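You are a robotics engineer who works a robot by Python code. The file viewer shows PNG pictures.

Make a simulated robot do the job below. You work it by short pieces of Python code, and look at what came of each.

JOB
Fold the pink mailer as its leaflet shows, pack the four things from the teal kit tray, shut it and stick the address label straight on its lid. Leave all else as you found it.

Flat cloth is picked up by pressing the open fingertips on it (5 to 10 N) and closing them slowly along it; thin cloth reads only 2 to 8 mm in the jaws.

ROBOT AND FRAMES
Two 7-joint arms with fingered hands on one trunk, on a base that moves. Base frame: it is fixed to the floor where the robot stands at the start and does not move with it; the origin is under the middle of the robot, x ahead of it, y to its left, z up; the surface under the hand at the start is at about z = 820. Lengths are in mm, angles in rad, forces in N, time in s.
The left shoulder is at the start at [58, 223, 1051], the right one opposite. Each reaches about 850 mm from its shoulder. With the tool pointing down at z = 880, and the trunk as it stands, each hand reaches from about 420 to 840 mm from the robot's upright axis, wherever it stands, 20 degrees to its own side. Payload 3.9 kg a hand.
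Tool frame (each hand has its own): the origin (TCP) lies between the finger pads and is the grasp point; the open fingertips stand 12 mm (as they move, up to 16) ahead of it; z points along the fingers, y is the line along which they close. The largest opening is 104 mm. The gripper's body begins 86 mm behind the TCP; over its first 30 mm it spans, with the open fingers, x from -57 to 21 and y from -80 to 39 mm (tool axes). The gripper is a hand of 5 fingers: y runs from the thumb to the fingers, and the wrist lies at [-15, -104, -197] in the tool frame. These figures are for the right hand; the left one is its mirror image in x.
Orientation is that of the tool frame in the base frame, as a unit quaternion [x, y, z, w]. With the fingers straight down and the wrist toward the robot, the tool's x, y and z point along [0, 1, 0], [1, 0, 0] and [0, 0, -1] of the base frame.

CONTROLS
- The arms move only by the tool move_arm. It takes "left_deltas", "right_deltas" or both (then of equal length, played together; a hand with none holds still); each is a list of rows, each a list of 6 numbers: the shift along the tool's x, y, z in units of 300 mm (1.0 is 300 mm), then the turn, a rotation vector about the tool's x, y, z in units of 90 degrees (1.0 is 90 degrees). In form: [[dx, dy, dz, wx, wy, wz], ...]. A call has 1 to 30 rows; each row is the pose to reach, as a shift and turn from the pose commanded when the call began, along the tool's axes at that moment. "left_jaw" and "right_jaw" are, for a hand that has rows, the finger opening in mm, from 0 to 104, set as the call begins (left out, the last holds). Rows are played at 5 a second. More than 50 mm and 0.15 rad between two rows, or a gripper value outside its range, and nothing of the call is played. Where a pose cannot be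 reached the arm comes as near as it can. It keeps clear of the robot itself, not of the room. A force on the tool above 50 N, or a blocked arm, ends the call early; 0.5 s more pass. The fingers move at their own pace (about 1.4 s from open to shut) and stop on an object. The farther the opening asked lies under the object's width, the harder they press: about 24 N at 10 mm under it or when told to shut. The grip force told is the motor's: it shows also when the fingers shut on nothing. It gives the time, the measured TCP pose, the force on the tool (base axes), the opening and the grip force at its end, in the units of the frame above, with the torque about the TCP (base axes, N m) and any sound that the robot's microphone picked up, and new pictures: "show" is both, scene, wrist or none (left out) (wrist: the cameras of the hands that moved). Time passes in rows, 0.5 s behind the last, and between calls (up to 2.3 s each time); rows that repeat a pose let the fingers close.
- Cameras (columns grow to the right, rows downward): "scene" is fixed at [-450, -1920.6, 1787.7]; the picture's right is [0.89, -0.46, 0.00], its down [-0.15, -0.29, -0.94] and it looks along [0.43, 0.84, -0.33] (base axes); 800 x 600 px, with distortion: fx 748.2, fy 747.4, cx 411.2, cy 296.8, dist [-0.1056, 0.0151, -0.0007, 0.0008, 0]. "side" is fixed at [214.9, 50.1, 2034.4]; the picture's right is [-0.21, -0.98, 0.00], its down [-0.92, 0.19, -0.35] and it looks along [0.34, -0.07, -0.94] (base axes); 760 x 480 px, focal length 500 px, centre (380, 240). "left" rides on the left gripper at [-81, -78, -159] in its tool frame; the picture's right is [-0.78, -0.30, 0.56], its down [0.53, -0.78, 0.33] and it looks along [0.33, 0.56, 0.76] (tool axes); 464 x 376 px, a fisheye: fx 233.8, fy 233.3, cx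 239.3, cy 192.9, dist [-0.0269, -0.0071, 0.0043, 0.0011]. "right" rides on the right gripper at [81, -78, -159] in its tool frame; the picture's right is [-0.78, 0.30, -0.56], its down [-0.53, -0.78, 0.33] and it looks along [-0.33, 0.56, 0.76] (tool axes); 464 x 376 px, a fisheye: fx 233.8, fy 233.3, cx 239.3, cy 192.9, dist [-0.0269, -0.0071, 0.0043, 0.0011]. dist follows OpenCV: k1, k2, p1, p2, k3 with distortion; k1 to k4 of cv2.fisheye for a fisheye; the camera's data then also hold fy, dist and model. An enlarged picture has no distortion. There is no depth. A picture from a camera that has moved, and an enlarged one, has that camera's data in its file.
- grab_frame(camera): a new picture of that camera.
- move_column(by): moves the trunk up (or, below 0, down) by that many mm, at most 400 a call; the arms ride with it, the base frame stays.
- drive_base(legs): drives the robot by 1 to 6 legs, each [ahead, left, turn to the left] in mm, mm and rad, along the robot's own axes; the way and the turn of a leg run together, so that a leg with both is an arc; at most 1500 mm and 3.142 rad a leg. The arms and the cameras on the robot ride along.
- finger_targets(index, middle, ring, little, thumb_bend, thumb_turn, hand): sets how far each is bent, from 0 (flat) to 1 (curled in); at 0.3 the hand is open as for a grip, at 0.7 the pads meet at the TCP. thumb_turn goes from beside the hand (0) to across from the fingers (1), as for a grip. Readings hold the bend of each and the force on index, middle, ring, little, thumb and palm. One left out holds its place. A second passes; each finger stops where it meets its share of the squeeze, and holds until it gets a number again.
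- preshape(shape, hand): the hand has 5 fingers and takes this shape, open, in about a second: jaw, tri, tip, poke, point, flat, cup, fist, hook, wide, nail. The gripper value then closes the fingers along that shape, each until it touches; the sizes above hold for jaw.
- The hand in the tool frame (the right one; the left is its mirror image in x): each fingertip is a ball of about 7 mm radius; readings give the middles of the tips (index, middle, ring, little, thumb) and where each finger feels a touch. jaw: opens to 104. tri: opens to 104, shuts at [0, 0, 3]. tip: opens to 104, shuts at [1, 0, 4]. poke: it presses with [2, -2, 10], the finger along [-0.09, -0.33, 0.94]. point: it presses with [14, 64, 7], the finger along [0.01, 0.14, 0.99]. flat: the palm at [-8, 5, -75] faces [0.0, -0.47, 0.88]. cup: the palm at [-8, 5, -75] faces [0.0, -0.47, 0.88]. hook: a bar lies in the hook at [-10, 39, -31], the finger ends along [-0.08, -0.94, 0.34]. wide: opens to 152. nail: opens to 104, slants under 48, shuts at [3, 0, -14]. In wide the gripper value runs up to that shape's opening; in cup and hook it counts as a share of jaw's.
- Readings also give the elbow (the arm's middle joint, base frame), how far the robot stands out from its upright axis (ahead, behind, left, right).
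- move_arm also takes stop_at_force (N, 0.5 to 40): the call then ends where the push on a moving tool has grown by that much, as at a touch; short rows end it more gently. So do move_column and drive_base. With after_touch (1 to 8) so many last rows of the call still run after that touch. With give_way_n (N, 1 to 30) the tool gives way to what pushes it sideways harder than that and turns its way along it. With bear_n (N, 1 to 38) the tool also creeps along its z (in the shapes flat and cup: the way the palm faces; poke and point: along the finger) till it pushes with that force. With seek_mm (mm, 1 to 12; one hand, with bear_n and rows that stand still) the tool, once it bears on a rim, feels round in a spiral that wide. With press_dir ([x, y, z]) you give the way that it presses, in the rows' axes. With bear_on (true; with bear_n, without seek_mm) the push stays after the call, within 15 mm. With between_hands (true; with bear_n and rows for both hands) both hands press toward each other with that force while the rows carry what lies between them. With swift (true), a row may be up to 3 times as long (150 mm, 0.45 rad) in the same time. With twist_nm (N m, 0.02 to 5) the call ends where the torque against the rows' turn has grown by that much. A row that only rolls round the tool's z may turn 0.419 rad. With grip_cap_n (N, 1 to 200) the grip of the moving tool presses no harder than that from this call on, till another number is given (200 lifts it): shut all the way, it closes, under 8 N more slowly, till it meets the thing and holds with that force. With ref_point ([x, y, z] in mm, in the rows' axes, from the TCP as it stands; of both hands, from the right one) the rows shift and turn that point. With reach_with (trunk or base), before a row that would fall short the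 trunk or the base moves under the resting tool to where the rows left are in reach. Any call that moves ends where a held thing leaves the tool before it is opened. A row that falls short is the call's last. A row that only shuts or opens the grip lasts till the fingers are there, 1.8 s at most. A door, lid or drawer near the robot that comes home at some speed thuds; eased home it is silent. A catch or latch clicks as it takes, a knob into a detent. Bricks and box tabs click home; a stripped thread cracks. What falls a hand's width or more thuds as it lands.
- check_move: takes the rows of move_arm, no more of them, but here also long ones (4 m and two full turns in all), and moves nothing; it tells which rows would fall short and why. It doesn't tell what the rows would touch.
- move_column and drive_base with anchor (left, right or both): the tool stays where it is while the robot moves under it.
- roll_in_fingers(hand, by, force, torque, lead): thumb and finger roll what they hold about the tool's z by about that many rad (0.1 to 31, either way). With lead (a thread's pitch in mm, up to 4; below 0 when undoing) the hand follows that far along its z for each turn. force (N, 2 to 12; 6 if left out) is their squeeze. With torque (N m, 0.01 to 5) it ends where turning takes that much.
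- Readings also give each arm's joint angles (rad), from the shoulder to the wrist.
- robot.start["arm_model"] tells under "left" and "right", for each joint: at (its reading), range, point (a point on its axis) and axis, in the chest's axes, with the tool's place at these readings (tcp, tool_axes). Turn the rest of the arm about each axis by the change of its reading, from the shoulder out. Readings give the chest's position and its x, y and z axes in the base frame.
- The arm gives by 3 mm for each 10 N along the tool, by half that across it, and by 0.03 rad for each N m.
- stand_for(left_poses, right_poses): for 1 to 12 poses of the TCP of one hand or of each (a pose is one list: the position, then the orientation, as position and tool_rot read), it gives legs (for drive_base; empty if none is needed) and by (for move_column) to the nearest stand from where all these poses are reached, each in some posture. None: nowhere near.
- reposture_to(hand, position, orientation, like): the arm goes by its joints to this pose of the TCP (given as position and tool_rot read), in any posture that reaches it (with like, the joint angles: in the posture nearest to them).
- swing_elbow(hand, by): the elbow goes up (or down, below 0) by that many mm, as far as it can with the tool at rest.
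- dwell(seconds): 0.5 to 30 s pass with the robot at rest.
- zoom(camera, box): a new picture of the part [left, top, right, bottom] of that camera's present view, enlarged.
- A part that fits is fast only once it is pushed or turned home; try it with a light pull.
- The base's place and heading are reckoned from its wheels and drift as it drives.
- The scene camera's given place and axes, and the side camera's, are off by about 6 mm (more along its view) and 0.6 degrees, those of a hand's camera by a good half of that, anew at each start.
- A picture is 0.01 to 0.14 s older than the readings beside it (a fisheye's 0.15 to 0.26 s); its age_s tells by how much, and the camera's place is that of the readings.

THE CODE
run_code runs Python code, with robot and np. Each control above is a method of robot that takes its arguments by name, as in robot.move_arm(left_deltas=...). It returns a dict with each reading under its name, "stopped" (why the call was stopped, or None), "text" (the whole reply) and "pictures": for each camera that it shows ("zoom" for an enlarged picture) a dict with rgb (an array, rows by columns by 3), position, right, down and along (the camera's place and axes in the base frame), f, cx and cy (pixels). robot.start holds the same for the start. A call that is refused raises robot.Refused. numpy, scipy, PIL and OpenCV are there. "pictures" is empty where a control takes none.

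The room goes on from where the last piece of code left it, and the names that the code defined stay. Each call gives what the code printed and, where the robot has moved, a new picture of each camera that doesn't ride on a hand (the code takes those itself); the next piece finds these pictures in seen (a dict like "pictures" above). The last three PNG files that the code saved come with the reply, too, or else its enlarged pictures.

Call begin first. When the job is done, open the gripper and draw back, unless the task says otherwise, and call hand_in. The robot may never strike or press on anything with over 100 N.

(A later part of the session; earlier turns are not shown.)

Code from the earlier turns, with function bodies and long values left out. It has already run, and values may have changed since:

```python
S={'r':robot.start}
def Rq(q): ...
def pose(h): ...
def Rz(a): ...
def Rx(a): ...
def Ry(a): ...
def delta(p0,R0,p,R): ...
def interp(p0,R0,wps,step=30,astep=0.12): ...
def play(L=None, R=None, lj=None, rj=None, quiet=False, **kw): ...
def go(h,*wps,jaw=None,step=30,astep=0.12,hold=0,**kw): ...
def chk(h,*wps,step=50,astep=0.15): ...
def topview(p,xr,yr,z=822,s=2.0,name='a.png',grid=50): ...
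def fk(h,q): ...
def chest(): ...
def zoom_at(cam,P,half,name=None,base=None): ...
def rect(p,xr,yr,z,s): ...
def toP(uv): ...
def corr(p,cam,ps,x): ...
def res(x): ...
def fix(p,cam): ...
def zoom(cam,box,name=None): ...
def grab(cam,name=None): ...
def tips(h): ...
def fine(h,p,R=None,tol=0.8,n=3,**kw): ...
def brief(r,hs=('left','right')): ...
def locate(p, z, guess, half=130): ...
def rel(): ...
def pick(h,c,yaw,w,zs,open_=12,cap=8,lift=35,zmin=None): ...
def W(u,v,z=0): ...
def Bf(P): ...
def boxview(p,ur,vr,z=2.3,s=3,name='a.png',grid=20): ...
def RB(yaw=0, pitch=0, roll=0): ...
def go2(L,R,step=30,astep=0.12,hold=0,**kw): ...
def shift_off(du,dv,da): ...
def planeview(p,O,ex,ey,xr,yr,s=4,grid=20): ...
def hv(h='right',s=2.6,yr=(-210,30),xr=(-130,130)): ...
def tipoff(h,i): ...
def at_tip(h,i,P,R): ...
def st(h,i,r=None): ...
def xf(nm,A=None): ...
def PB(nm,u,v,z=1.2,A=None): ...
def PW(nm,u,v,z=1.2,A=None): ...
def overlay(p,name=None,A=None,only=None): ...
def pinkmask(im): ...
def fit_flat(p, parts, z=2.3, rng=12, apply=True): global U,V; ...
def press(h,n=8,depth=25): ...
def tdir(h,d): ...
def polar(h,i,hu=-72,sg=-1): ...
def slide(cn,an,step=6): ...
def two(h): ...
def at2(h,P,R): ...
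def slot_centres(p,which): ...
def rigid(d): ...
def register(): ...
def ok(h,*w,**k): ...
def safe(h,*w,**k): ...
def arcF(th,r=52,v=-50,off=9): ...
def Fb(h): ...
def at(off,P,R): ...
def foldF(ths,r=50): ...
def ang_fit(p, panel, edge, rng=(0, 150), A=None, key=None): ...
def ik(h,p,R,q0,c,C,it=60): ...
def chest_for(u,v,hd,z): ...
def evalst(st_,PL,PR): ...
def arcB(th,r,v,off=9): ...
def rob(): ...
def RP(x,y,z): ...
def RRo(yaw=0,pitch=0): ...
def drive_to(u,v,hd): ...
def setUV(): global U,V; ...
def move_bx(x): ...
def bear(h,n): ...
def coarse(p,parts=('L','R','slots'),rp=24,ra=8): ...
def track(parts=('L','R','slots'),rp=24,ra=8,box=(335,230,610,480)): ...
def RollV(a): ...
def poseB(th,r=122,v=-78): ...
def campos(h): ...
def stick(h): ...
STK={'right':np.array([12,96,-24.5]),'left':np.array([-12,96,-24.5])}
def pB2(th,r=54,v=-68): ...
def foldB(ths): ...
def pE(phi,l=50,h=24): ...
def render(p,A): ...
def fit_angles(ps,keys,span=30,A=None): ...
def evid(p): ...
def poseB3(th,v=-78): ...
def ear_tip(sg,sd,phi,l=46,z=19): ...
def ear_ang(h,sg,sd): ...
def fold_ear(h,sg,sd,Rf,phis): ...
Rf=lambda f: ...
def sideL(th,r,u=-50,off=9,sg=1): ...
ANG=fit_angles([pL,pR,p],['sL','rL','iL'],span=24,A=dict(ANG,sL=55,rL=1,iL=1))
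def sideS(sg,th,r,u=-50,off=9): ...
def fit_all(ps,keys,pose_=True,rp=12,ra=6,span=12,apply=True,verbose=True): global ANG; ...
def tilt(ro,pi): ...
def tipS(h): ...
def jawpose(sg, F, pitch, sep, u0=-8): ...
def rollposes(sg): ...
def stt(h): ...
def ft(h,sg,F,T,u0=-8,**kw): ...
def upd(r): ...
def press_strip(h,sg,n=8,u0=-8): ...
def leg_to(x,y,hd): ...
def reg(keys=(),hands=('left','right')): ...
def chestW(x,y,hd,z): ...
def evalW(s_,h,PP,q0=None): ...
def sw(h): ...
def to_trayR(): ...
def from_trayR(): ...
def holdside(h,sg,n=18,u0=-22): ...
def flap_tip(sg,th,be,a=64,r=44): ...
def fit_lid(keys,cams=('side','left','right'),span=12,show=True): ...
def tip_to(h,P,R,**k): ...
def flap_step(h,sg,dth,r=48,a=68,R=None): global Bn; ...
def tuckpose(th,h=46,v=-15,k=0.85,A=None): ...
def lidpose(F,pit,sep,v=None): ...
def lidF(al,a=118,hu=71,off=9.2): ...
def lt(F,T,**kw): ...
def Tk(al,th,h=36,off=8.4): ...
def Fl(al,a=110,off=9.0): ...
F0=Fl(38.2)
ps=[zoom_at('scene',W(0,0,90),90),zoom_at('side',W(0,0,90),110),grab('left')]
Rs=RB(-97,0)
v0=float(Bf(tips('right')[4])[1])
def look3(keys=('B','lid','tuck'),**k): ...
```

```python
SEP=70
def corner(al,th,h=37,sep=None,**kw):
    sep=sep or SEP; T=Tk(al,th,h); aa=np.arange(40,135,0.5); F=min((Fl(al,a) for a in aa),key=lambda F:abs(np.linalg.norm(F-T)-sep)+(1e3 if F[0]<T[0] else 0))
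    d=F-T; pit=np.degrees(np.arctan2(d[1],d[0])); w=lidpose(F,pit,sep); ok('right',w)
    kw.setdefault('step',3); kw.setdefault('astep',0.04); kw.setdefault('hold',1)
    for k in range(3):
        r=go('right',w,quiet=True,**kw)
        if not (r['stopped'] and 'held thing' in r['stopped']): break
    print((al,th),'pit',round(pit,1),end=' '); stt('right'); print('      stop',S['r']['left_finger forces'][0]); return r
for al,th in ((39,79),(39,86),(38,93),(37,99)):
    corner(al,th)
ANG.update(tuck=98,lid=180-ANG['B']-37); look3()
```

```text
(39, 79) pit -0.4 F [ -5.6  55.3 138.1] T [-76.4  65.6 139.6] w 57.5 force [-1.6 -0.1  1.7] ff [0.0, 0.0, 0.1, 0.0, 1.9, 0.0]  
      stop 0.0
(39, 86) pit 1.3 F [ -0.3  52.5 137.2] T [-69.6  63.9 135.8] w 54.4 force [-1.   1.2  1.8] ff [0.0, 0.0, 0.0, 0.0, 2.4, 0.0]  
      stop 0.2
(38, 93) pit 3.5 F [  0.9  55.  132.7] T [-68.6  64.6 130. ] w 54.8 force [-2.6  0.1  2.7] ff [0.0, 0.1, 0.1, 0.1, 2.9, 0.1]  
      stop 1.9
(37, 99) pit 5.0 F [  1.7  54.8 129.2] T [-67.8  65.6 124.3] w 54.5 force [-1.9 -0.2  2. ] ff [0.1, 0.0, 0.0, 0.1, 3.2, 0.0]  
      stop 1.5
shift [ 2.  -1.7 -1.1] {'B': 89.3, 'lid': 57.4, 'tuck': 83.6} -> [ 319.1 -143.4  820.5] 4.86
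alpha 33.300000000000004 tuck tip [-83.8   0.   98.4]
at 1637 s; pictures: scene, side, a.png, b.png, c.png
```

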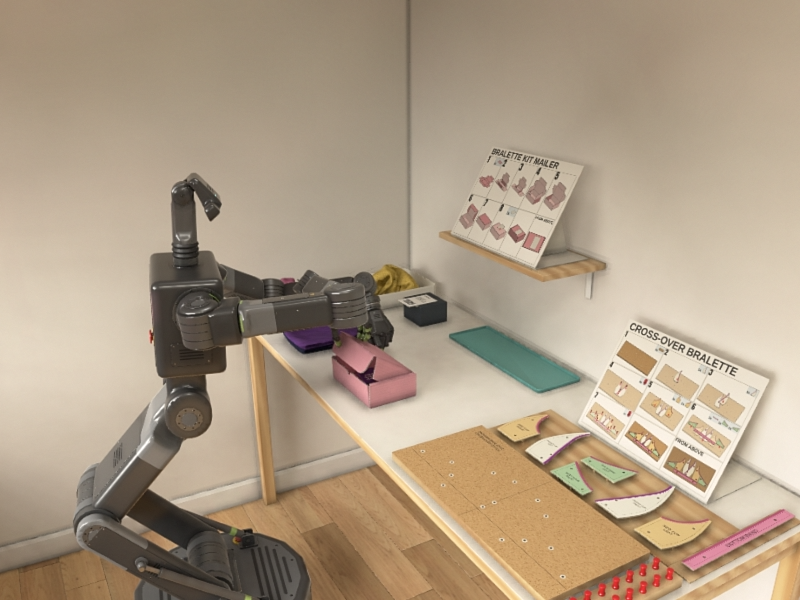

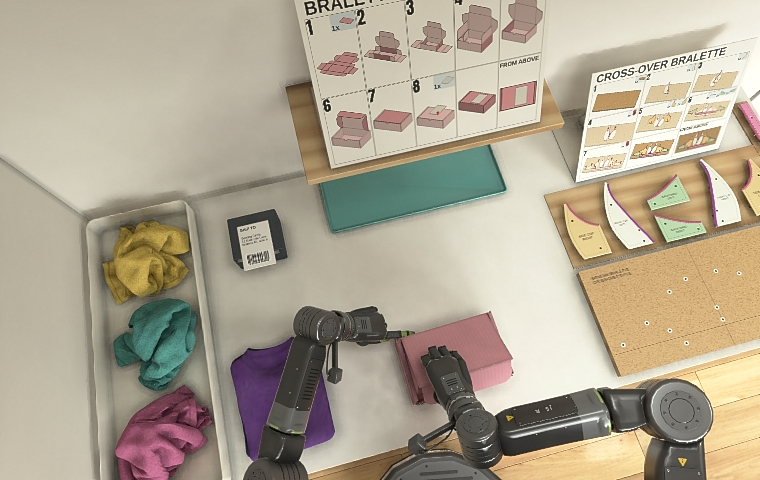

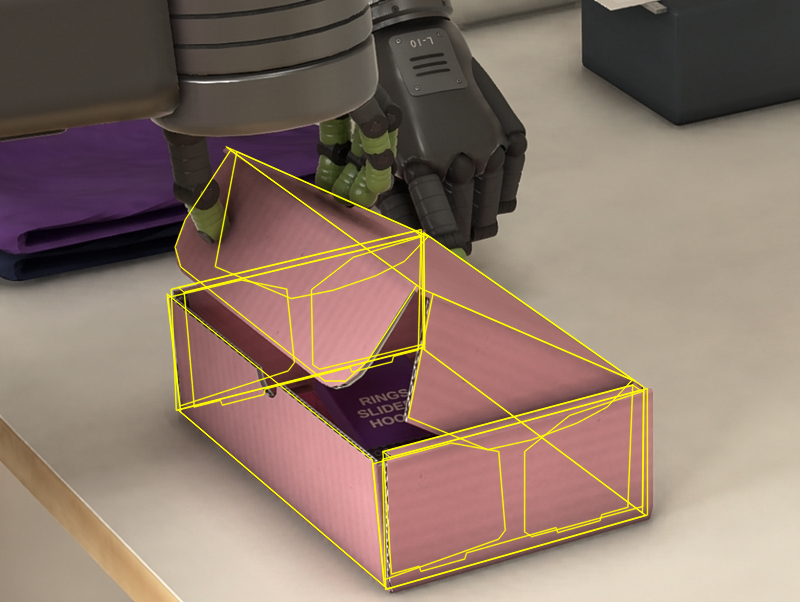

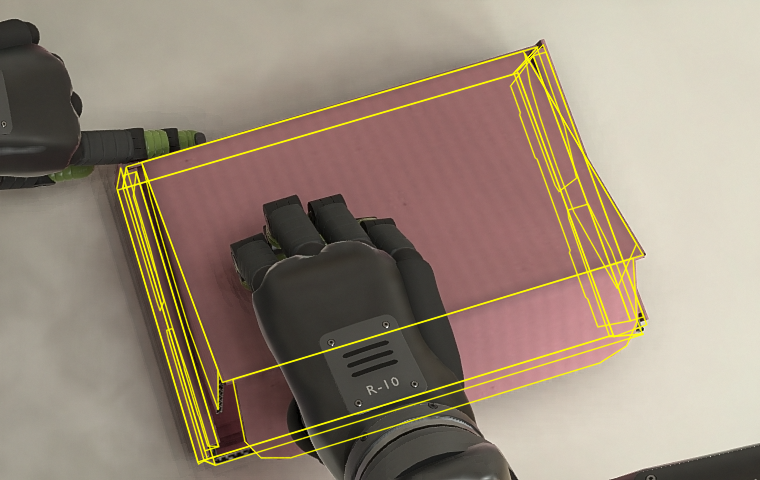

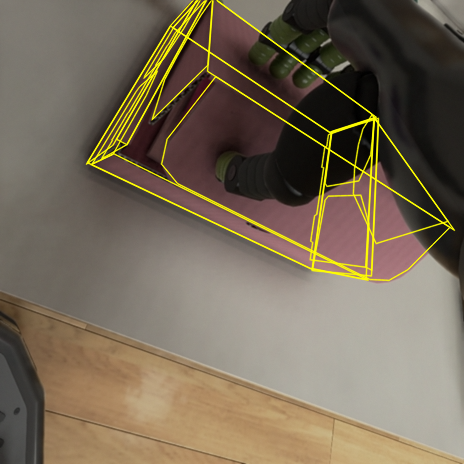

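```python
def nomT():
    p,R=pose('right'); return Bf(p+R@np.array([0,-SEP/2,3]))[[0,2]]
def contact():
    T=nomT(); C=PB('tuck',280,0)[[0,2]]; d=(PB('tuck',281,0)[[0,2]]-C); n=np.array([d[1],-d[0]]); return float((T-C)@d),float((T-C)@n)
h,off=contact(); print(nomT(),h,off)
def corner(al,th,h,off=8.4,sep=None,**kw):
    sep=sep or SEP; T=Tk(al,th,h,off); aa=np.arange(40,135,0.5); F=min((Fl(al,a) for a in aa),key=lambda F:abs(np.linalg.norm(F-T)-sep)+(1e3 if F[0]<T[0] else 0))
    d=F-T; pit=np.degrees(np.arctan2(d[1],d[0])); w=lidpose(T+sep*d/np.linalg.norm(d),pit,sep); ok('right',w)
    kw.setdefault('step',3); kw.setdefault('astep',0.04); kw.setdefault('hold',1)
    for k in range(3):
        r=go('right',w,quiet=True,**kw)
        if not (r['stopped'] and 'held thing' in r['stopped']): break
    print((al,th),'pit',round(pit,1),end=' '); stt('right'); print('      stop',S['r']['left_finger forces'][0]); return r
v0=float(Bf(tips('right')[4])[1])
for al,th in ((33,92),(33,99)):
    corner(al,th,h,off)
ANG.update(tuck=97,lid=180-ANG['B']-32); look3(); print(contact())
```

```text
[-70.043 124.039] 33.46001266457209 5.832317647300492
(33, 92) pit 4.5 F [  0.4  55.7 123.9] T [-68.8  67.2 119.6] w 54.6 force [-3.9 -0.1  2.3] ff [0.0, 0.0, 0.0, 0.0, 4.2, 0.1]  
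      stop 3.3
(33, 99) pit 5.0 F [  5.1  54.4 123.1] T [-65.4  64.8 118.1] w 55.4 force [-4.1 -1.1  2.8] ff [0.1, 0.1, 0.0, 0.0, 4.9, 0.1]  
      stop 4.0
shift [ 2.4 -0.3 -0.7] {'B': 90.0, 'lid': 57.9, 'tuck': 98.2} -> [ 321.6 -143.5  820.5] 4.16
alpha 32.1 tuck tip [-71.7   0.   86.9]
(31.46186558153157, 8.052545540095355)
at 1639 s; pictures: scene, side, a.png, b.png, c.png
```

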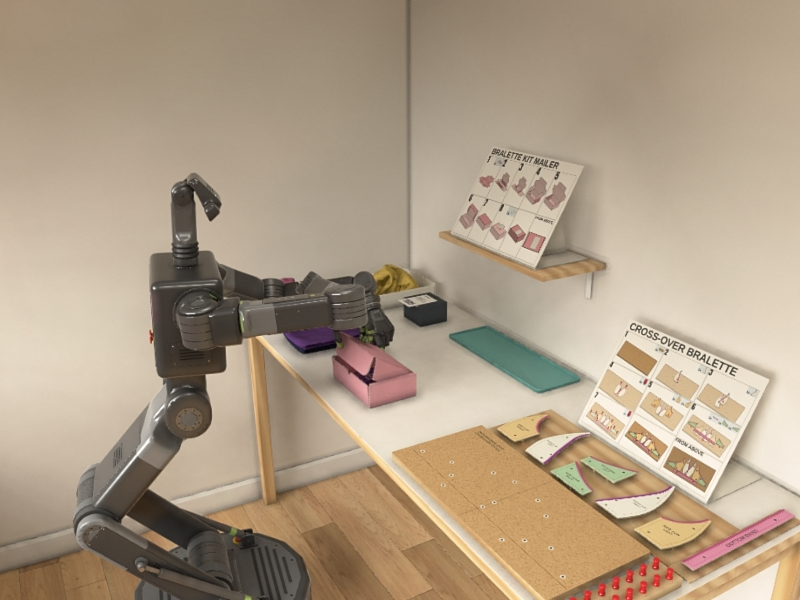

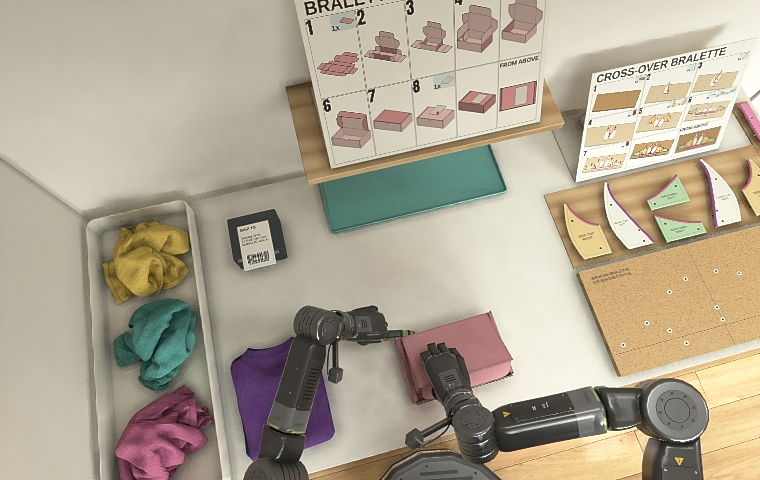

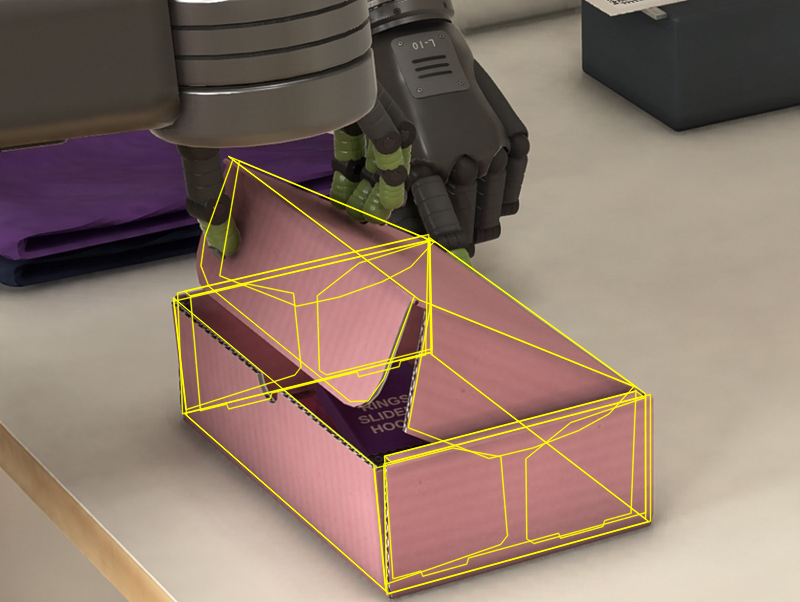

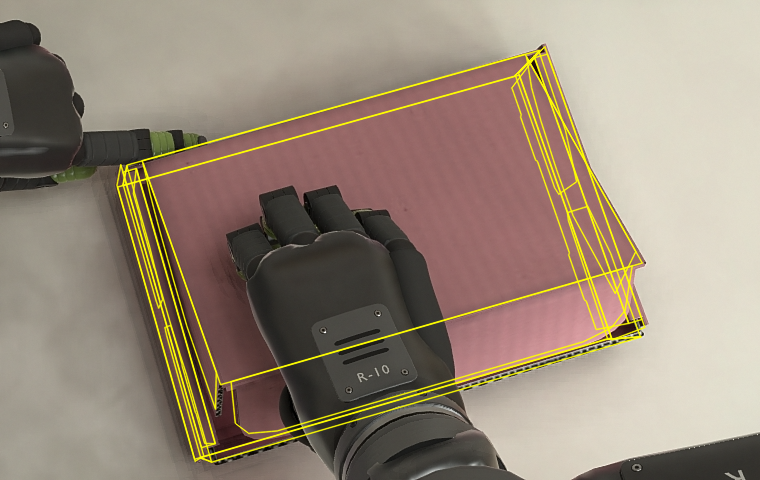

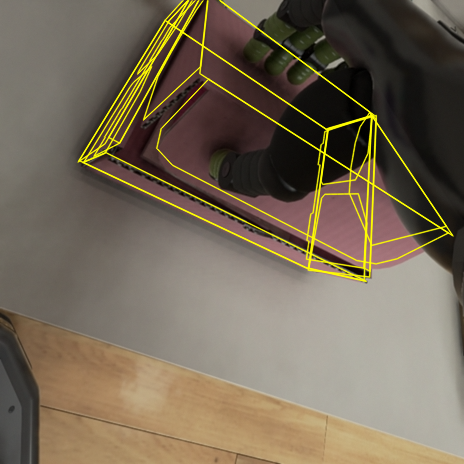

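```python
h,off=contact(); t0=ANG['tuck']; a0=180-ANG['B']-ANG['lid']
corner(a0-0.5,t0+4,h,off); corner(28.5,t0+4,h,off)
pF=zoom_at('side',W(-72,-30,70),50); boxview(pF,(-95,-45),(-125,25),z=70,s=6,name='c.png',grid=10)
ANG.update(tuck=t0+4,lid=180-ANG['B']-28.5); ps=[zoom_at('scene',W(0,0,90),90),zoom_at('side',W(0,0,90),110),grab('left')]; fit_all(ps,['B','lid','tuck'],rp=2,ra=1,span=4)
overlay(zoom_at('scene',W(0,0,90),70),'a.png'); zoom_at('right',W(-72,60,75),60,'b.png'); print('alpha',180-ANG['B']-ANG['lid'],'tuck tip',np.round(PB('tuck',342,0),1))
```

```text
(31.6, 102.2) pit 4.8 F [  5.5  56.6 120.4] T [-64.3  65.5 115.4] w 54.7 force [-4.5 -0.3  1.6] ff [0.1, 0.0, 0.1, 0.0, 5.2, 0.0]  
      stop 4.9
(28.5, 102.2) pit 7.9 F [ -0.1  53.5 117.9] T [-68.9  65.4 109.3] w 53.9 force [-1.3  0.2  1.8] ff [0.3, 0.1, 0.0, 0.0, 3.2, 0.1]  
      stop 3.0
shift [-0.7 -0.2  0.2] {'B': 90.0, 'lid': 61.6, 'tuck': 103.1} -> [ 320.9 -143.8  820.5] 4.31
alpha 28.4 tuck tip [-67.5   0.   76. ]
at 1642 s; pictures: scene, side, c.png, a.png, b.png
```

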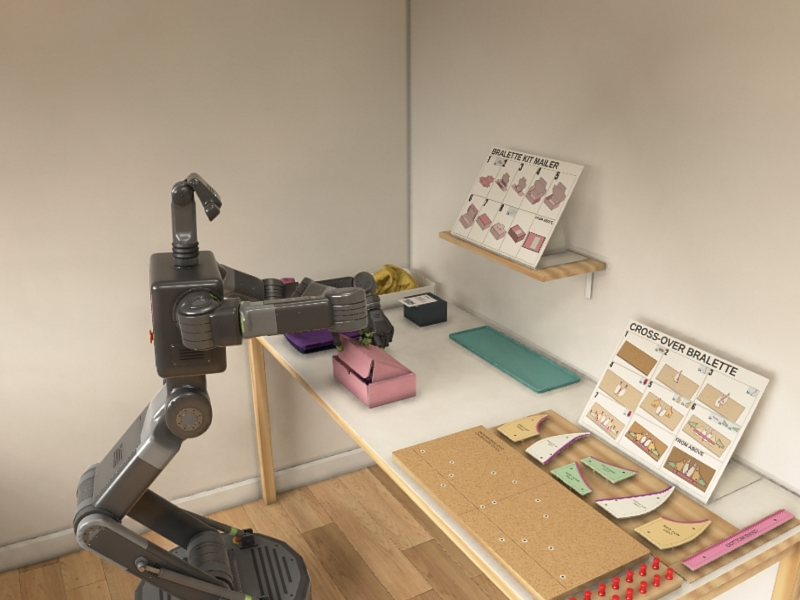

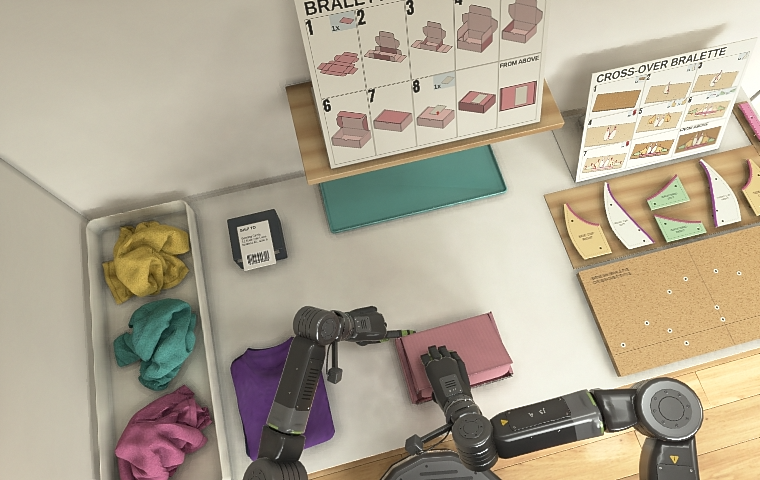

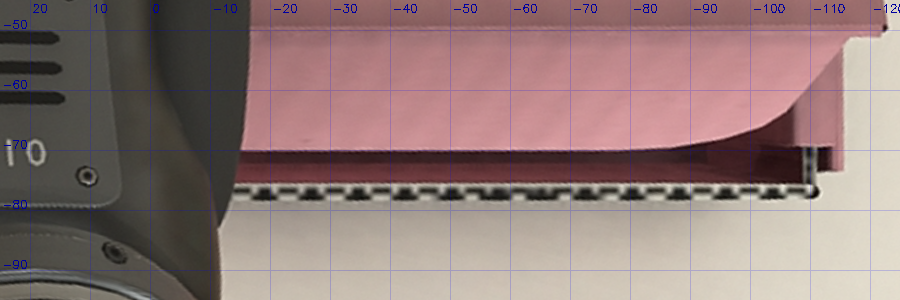

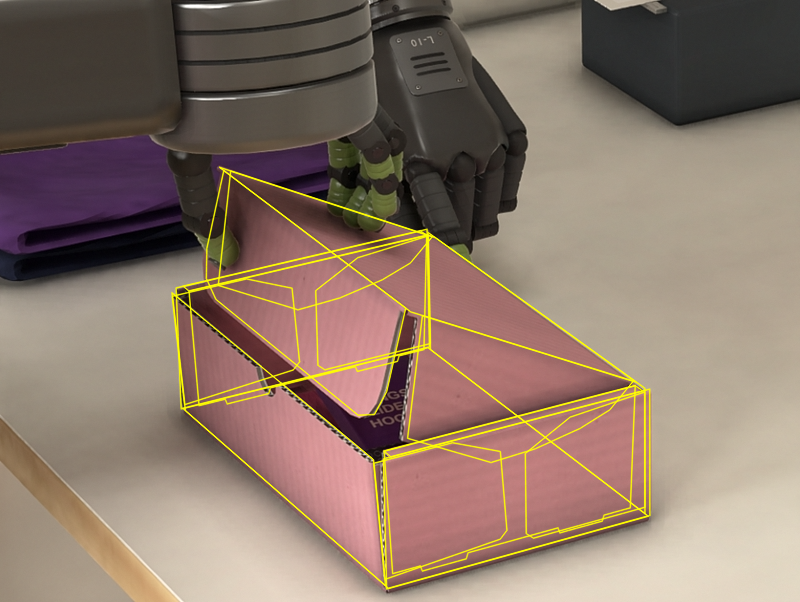

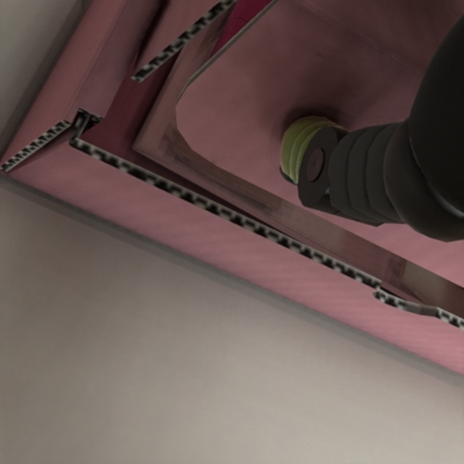

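```python
for al in (25,22,19):
    corner(al,t0+3.5,h,off)
zoom_at('scene',W(0,0,80),60,'c.png')
def goL(w,**kw):
    ok('right',w); kw.setdefault('step',3); kw.setdefault('astep',0.04); kw.setdefault('hold',1)
    for k in range(3):
        r=go('right',w,quiet=True,**kw); kw.pop('jaw',None)
        if not (r['stopped'] and 'held thing' in r['stopped']): break
    stt('right'); return r
goL(lidpose(Fl(17.5,92),12,70)); goL(lidpose(Fl(16,100),10,70))
ANG.update(lid=180-ANG['B']-16,tuck=95); look3(('B','lid'))
zoom_at('scene',W(0,0,80),60,'a.png')
```

```text
(25, 101.7) pit 11.3 F [ -2.6  55.4 109.7] T [-72.4  66.5  96.5] w 55.8 force [-3.2 -1.3  1.5] ff [0.0, 0.0, 0.1, 0.0, 3.5, 0.0]  
      stop 3.0
(22, 101.7) pit 14.3 F [ -3.8  55.6 109. ] T [-70.6  66.3  92.4] w 53.9 force [-4.1  0.1  2.1] ff [0.2, 0.0, 0.0, 0.0, 4.1, 0.1]  
      stop 4.2
(19, 101.7) pit 17.3 F [ -5.   56.5 103.8] T [-72.4  67.   83.4] w 54.3 force [-3.1 -0.4  1.6] ff [0.3, 0.7, 0.1, 0.0, 3.5, 0.0]  
      stop 3.5
F [-10.6  53.1 106.3] T [-79.2  65.4  91.8] w 54.2 force [0.9 0.7 2.2] ff [0.6, 2.0, 0.0, 0.0, 0.9, 0.1]  
F [-22.6  55.1 103.8] T [-91.3  66.4  92.5] w 54.7 force [0.8 0.2 1.7] ff [0.0, 2.3, 0.0, 0.1, 0.0, 0.0]  
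shift [-6.2 -2.2 -0.3] {'B': 90.8, 'lid': 70.6} -> [ 314.9 -146.4  820.5] 4.03
alpha 18.60000000000001 tuck tip [-76.2   0.   53.6]
at 1648 s; pictures: scene, side, b.png, c.png, a.png
```

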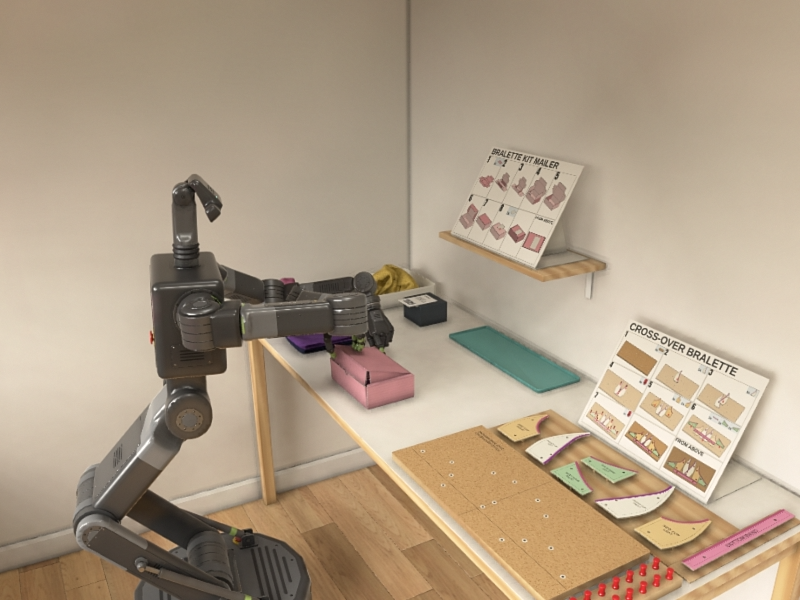

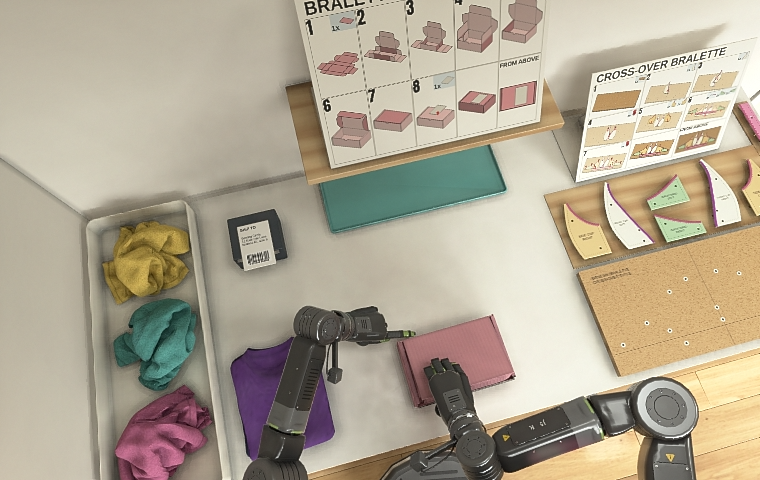

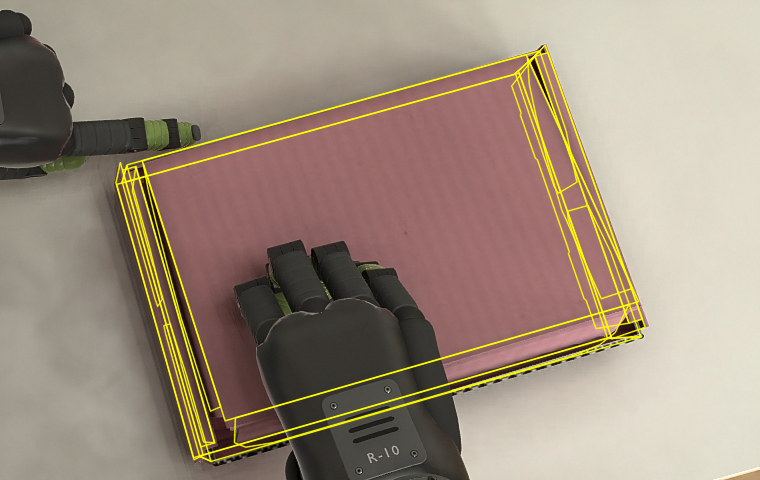

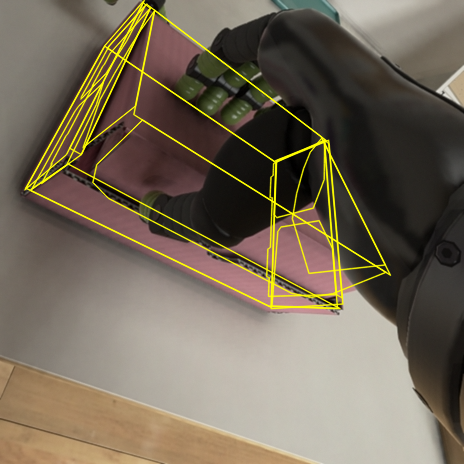

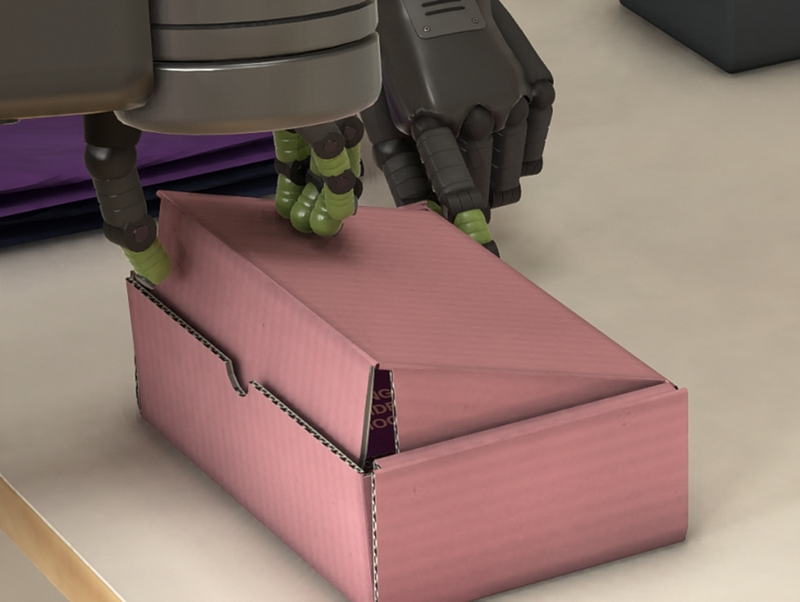

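```python
v0=float(Bf(tips('right')[4])[1])
for al,pit in ((17,2),(13,-4),(9,-7),(5,-8),(2,-8),(0,-8)):
    goL(lidpose(Fl(al,95,off=8.5),pit,70))
    if Fb('right')[2]>7: break
ANG.update(lid=180-ANG['B']-0.5,tuck=89); look3(('B','lid'))
zoom_at('scene',W(0,0,60),60,'a.png')
```

```text
F [-16.6  57.1 103.8] T [-86.3  67.8 102.3] w 53.9 force [ 0.9 -1.   1.1] ff [0.0, 1.2, 0.1, 0.0, 0.1, 0.1]  
F [-21.6  59.3  98.7] T [-91.8  70.2 104.3] w 55.4 force [ 1.4 -1.1  2.4] ff [0.1, 2.4, 0.1, 0.0, 0.0, 0.0]  
F [-23.6  55.5  91.6] T [-91.8  66.6 100.4] w 54.7 force [0.6 0.1 2. ] ff [2.3, 0.1, 0.0, 0.0, 0.0, 0.1]  
F [-22.7  57.7  84.9] T [-92.2  68.4  95.2] w 55.1 force [0.2 0.5 2.3] ff [2.0, 0.0, 0.0, 0.0, 0.1, 0.0]  
F [-23.3  57.5  80.3] T [-92.8  68.2  90.7] w 55.1 force [ 0.1 -0.3  2.2] ff [1.6, 0.0, 0.0, 0.0, 0.0, 0.0]  
F [-25.8  56.4  76.4] T [-95.2  67.8  86.8] w 54.8 force [ 0.6 -0.4  0.9] ff [0.8, 0.0, 0.0, 0.0, 0.0, 0.0]  
shift [-0.4 -0.6  0.5] {'B': 91.0, 'lid': 89.9} -> [ 314.5 -147.   820.5] 4.51
alpha -0.9000000000000057 tuck tip [-69.3   0.    5. ]
at 1654 s; pictures: scene, side, b.png, c.png, a.png
```

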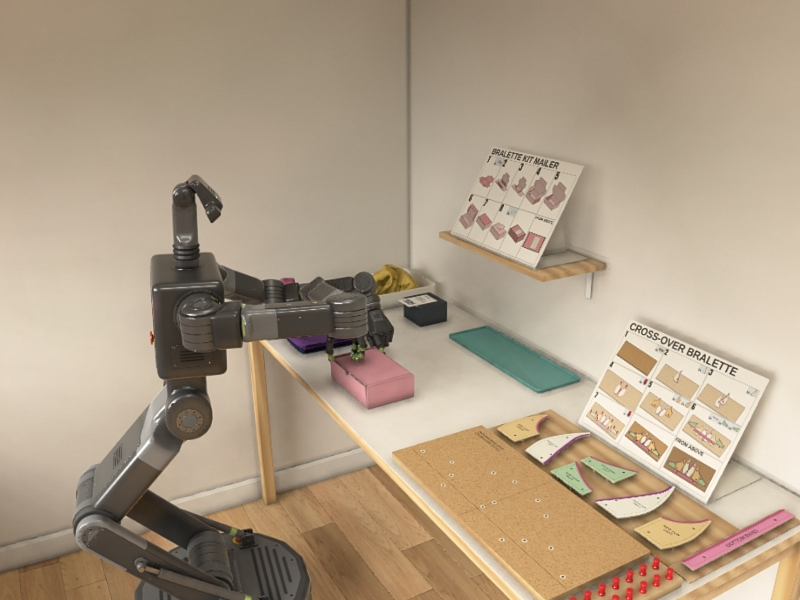

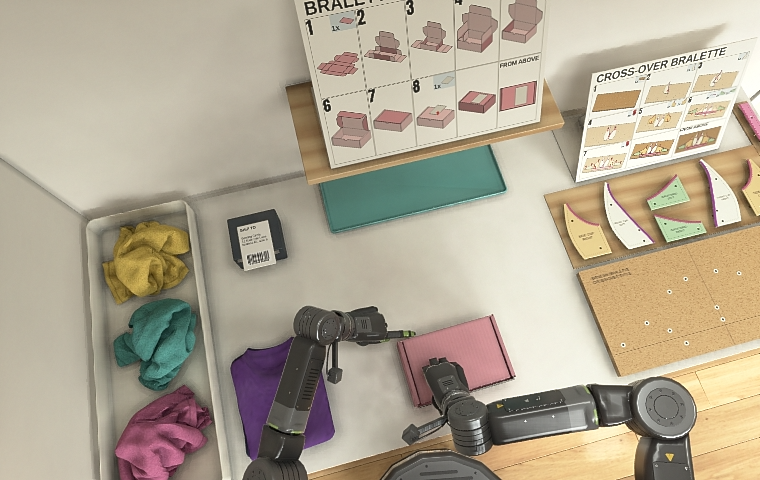

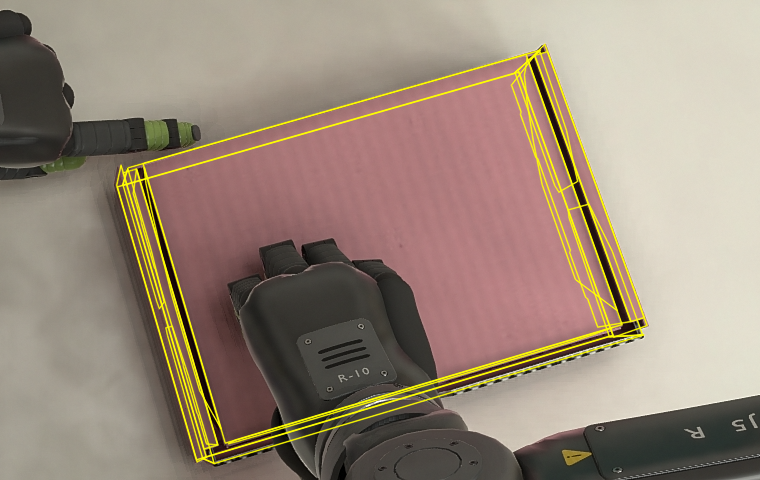

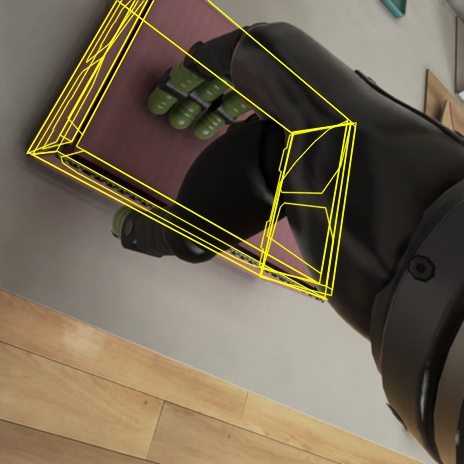

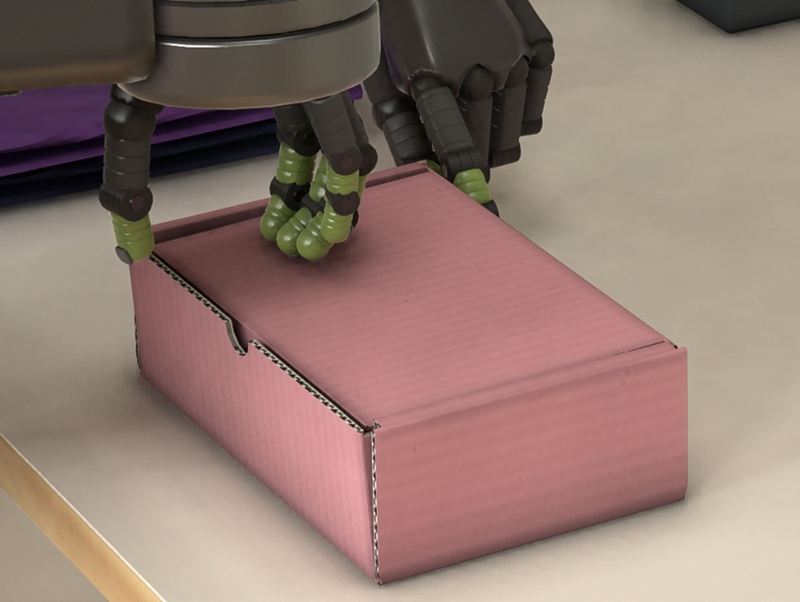

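```python
p,R=pose('right')
for dz in (3,6,12,30):
    goL((p+[0,0,dz],R),hold=2)
safe('right',(W(-130,0,130),RB(0,0)))
upd(robot.dwell(seconds=3))
look3(('B','lid'),span=3)
zoom_at('scene',W(0,0,60),55,'a.png'); pF=zoom_at('side',W(0,0,70),70); boxview(pF,(-90,90),(-130,130),z=70,s=3.5,name='b.png',grid=10)
```

```text
F [-24.5  57.1  80. ] T [-93.8  69.3  90.4] w 54.8 force [ 0.  -0.  -0.1] ff [0.0, 0.1, 0.0, 0.0, 0.0, 0.0]  
F [-24.1  57.2  82.9] T [-93.4  69.3  93.3] w 54.8 force [0.1 0.1 0.2] ff [0.0, 0.0, 0.0, 0.1, 0.0, 0.1]  
F [-25.5  58.1  89.8] T [-94.8  69.7 100.2] w 54.8 force [-0.1  0.2  0.1] ff [0.0, 0.1, 0.0, 0.0, 0.0, 0.0]  
F [-25.7  57.8 104.7] T [-95.1  69.4 114.7] w 54.8 force [-0.  -0.5 -0.2] ff [0.0, 0.1, 0.0, 0.1, 0.0, 0.0]  
shift [ 0.   0.2 -0.3] {'B': 90.9, 'lid': 89.5} -> [ 314.5 -146.8  820.5] 4.24
alpha -0.4000000000000057 tuck tip [-69.7   0.    6.2]
at 1664 s; pictures: scene, side, c.png, a.png, b.png
```

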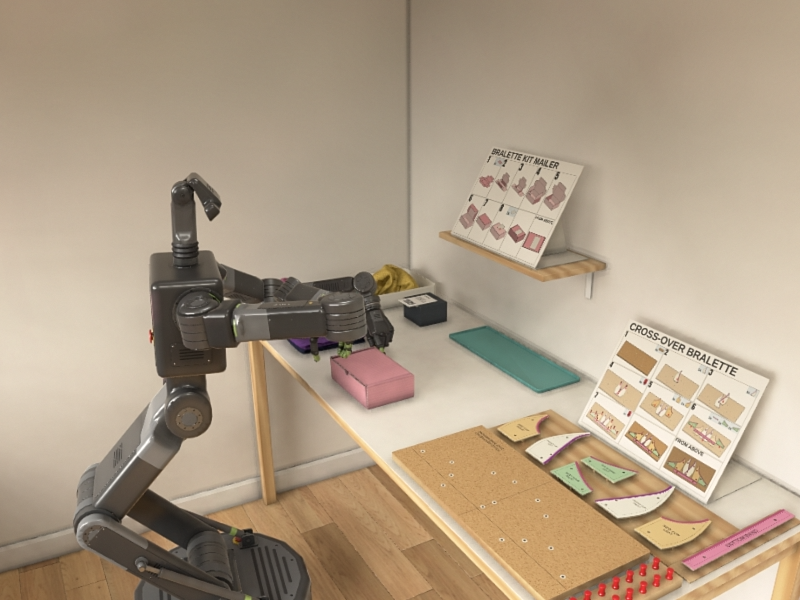

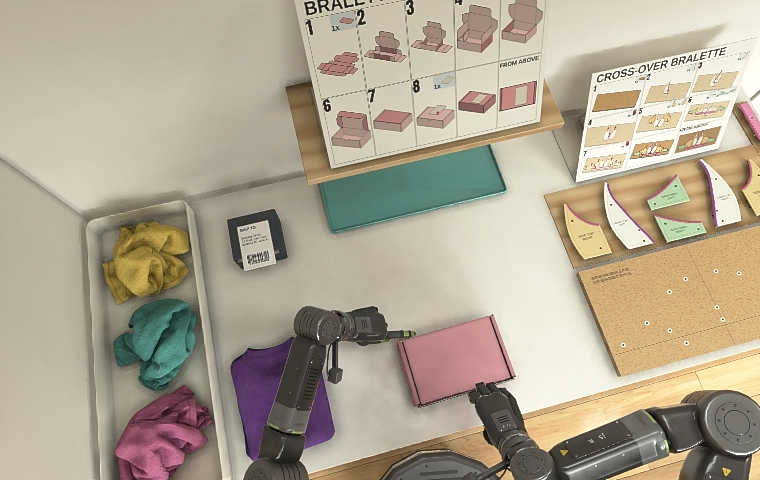

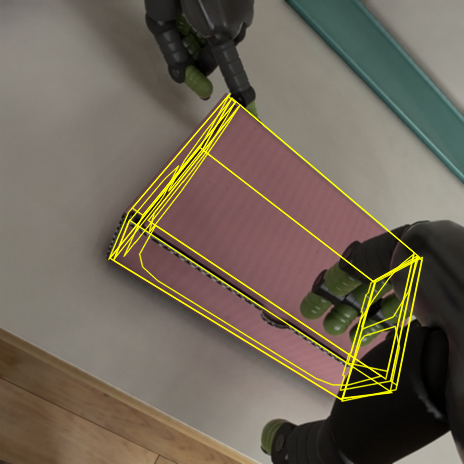

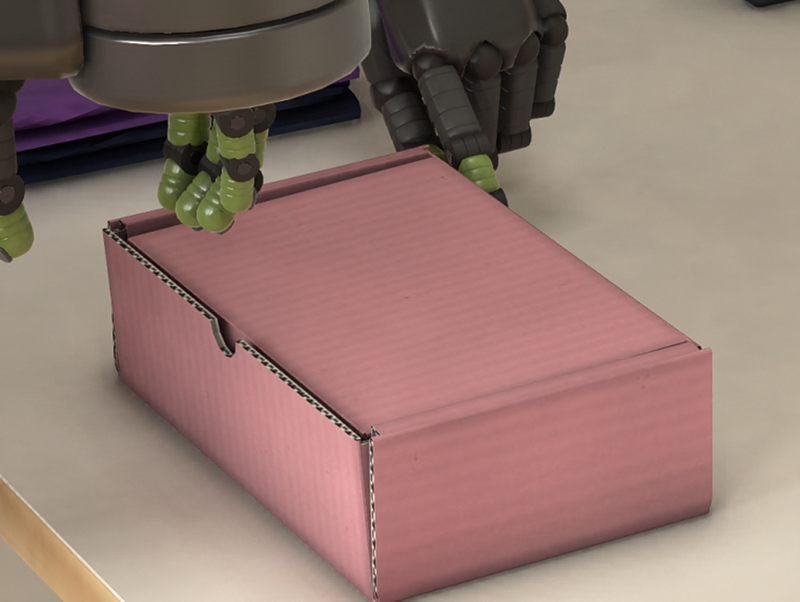

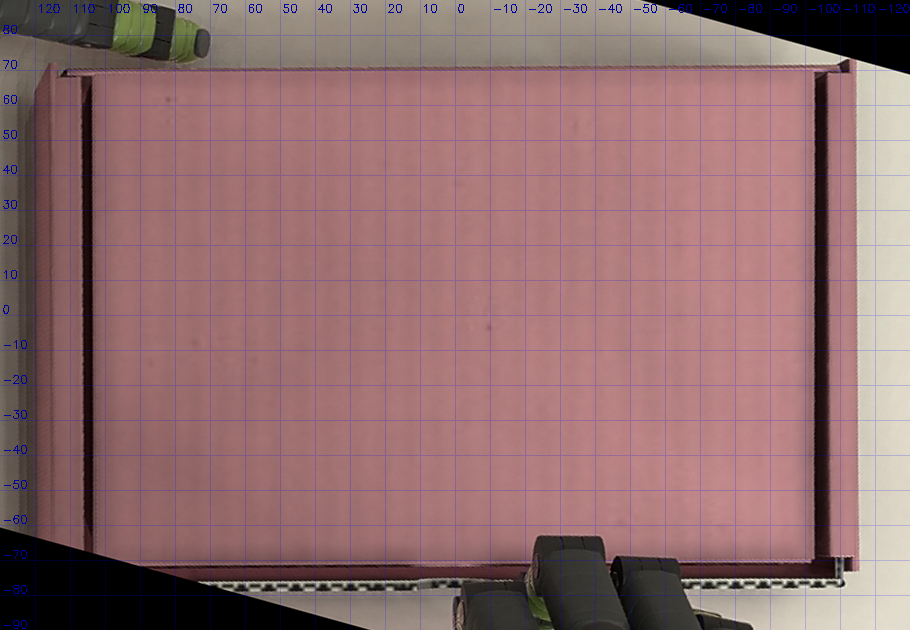

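```python
v0=62
def thumb_at(T,pit=30): t=np.radians(pit); return lidpose(np.array(T)+70*np.array([np.cos(t),np.sin(t)]),pit,70)
Rs=RB(-97,0); tip_to('left',W(81,66,50),Rs,step=2,stop_at_force=1.0)
safe('right',thumb_at((-110,90)),thumb_at((-98,54)))
for u in (-88,-84,-81,-79,-77,-75):
    goL(thumb_at((u,54)),step=1.5); print('    stop',S['r']['left_finger forces'][0])
    if S['r']['right_finger forces'][4]>3.5: break
upd(robot.dwell(seconds=2))
pF=zoom_at('side',W(0,0,70),75); boxview(pF,(-90,90),(-130,130),z=70,s=3.5,name='a.png',grid=10)
safe('right',thumb_at((-98,54)),step=3); safe('right',thumb_at((-140,90)))
pF=zoom_at('side',W(0,0,70),75); boxview(pF,(-90,90),(-130,130),z=70,s=3.5,name='b.png',grid=10); zoom_at('scene',W(0,0,60),55,'c.png')
```

```text
[81.6 68.6 49.7] F [ 0.4 -0.  -0.3] ff 0.0 
F [-26.8  51.   86.2] T [-88.   61.7  51.6] w 54.8 force [ 0.6  0.5 -0.1] ff [0.1, 0.0, 0.1, 0.0, 0.1, 0.1]  
    stop 0.1
F [-24.2  50.9  88.5] T [-86.4  63.5  53.9] w 55.8 force [-1.1  0.1  1. ] ff [0.0, 0.0, 0.0, 0.0, 0.5, 0.0]  
    stop 0.1
F [-20.9  50.   88.9] T [-83.1  62.2  54.2] w 54.9 force [-0.5  0.2 -0.3] ff [0.0, 0.1, 0.1, 0.1, 0.9, 0.0]  
    stop 0.3
F [-18.2  50.9  87. ] T [-80.5  61.5  53.1] w 54.6 force [-1.4  0.7 -0.6] ff [0.0, 0.1, 0.1, 0.1, 1.5, 0.0]  
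    stop 1.7
F [-16.4  51.8  87.1] T [-78.3  63.5  52.6] w 56.0 force [-3.7 -0.4 -0.7] ff [0.0, 0.0, 0.1, 0.1, 3.1, 0.0]  
    stop 3.4
F [-13.9  51.8  90.2] T [-76.2  61.5  54.9] w 55.5 force [-2.7 -0.4 -0.9] ff [0.0, 0.0, 0.0, 0.0, 3.1, 0.0]  
    stop 3.2
at 1681 s; pictures: scene, side, a.png, b.png, c.png
```

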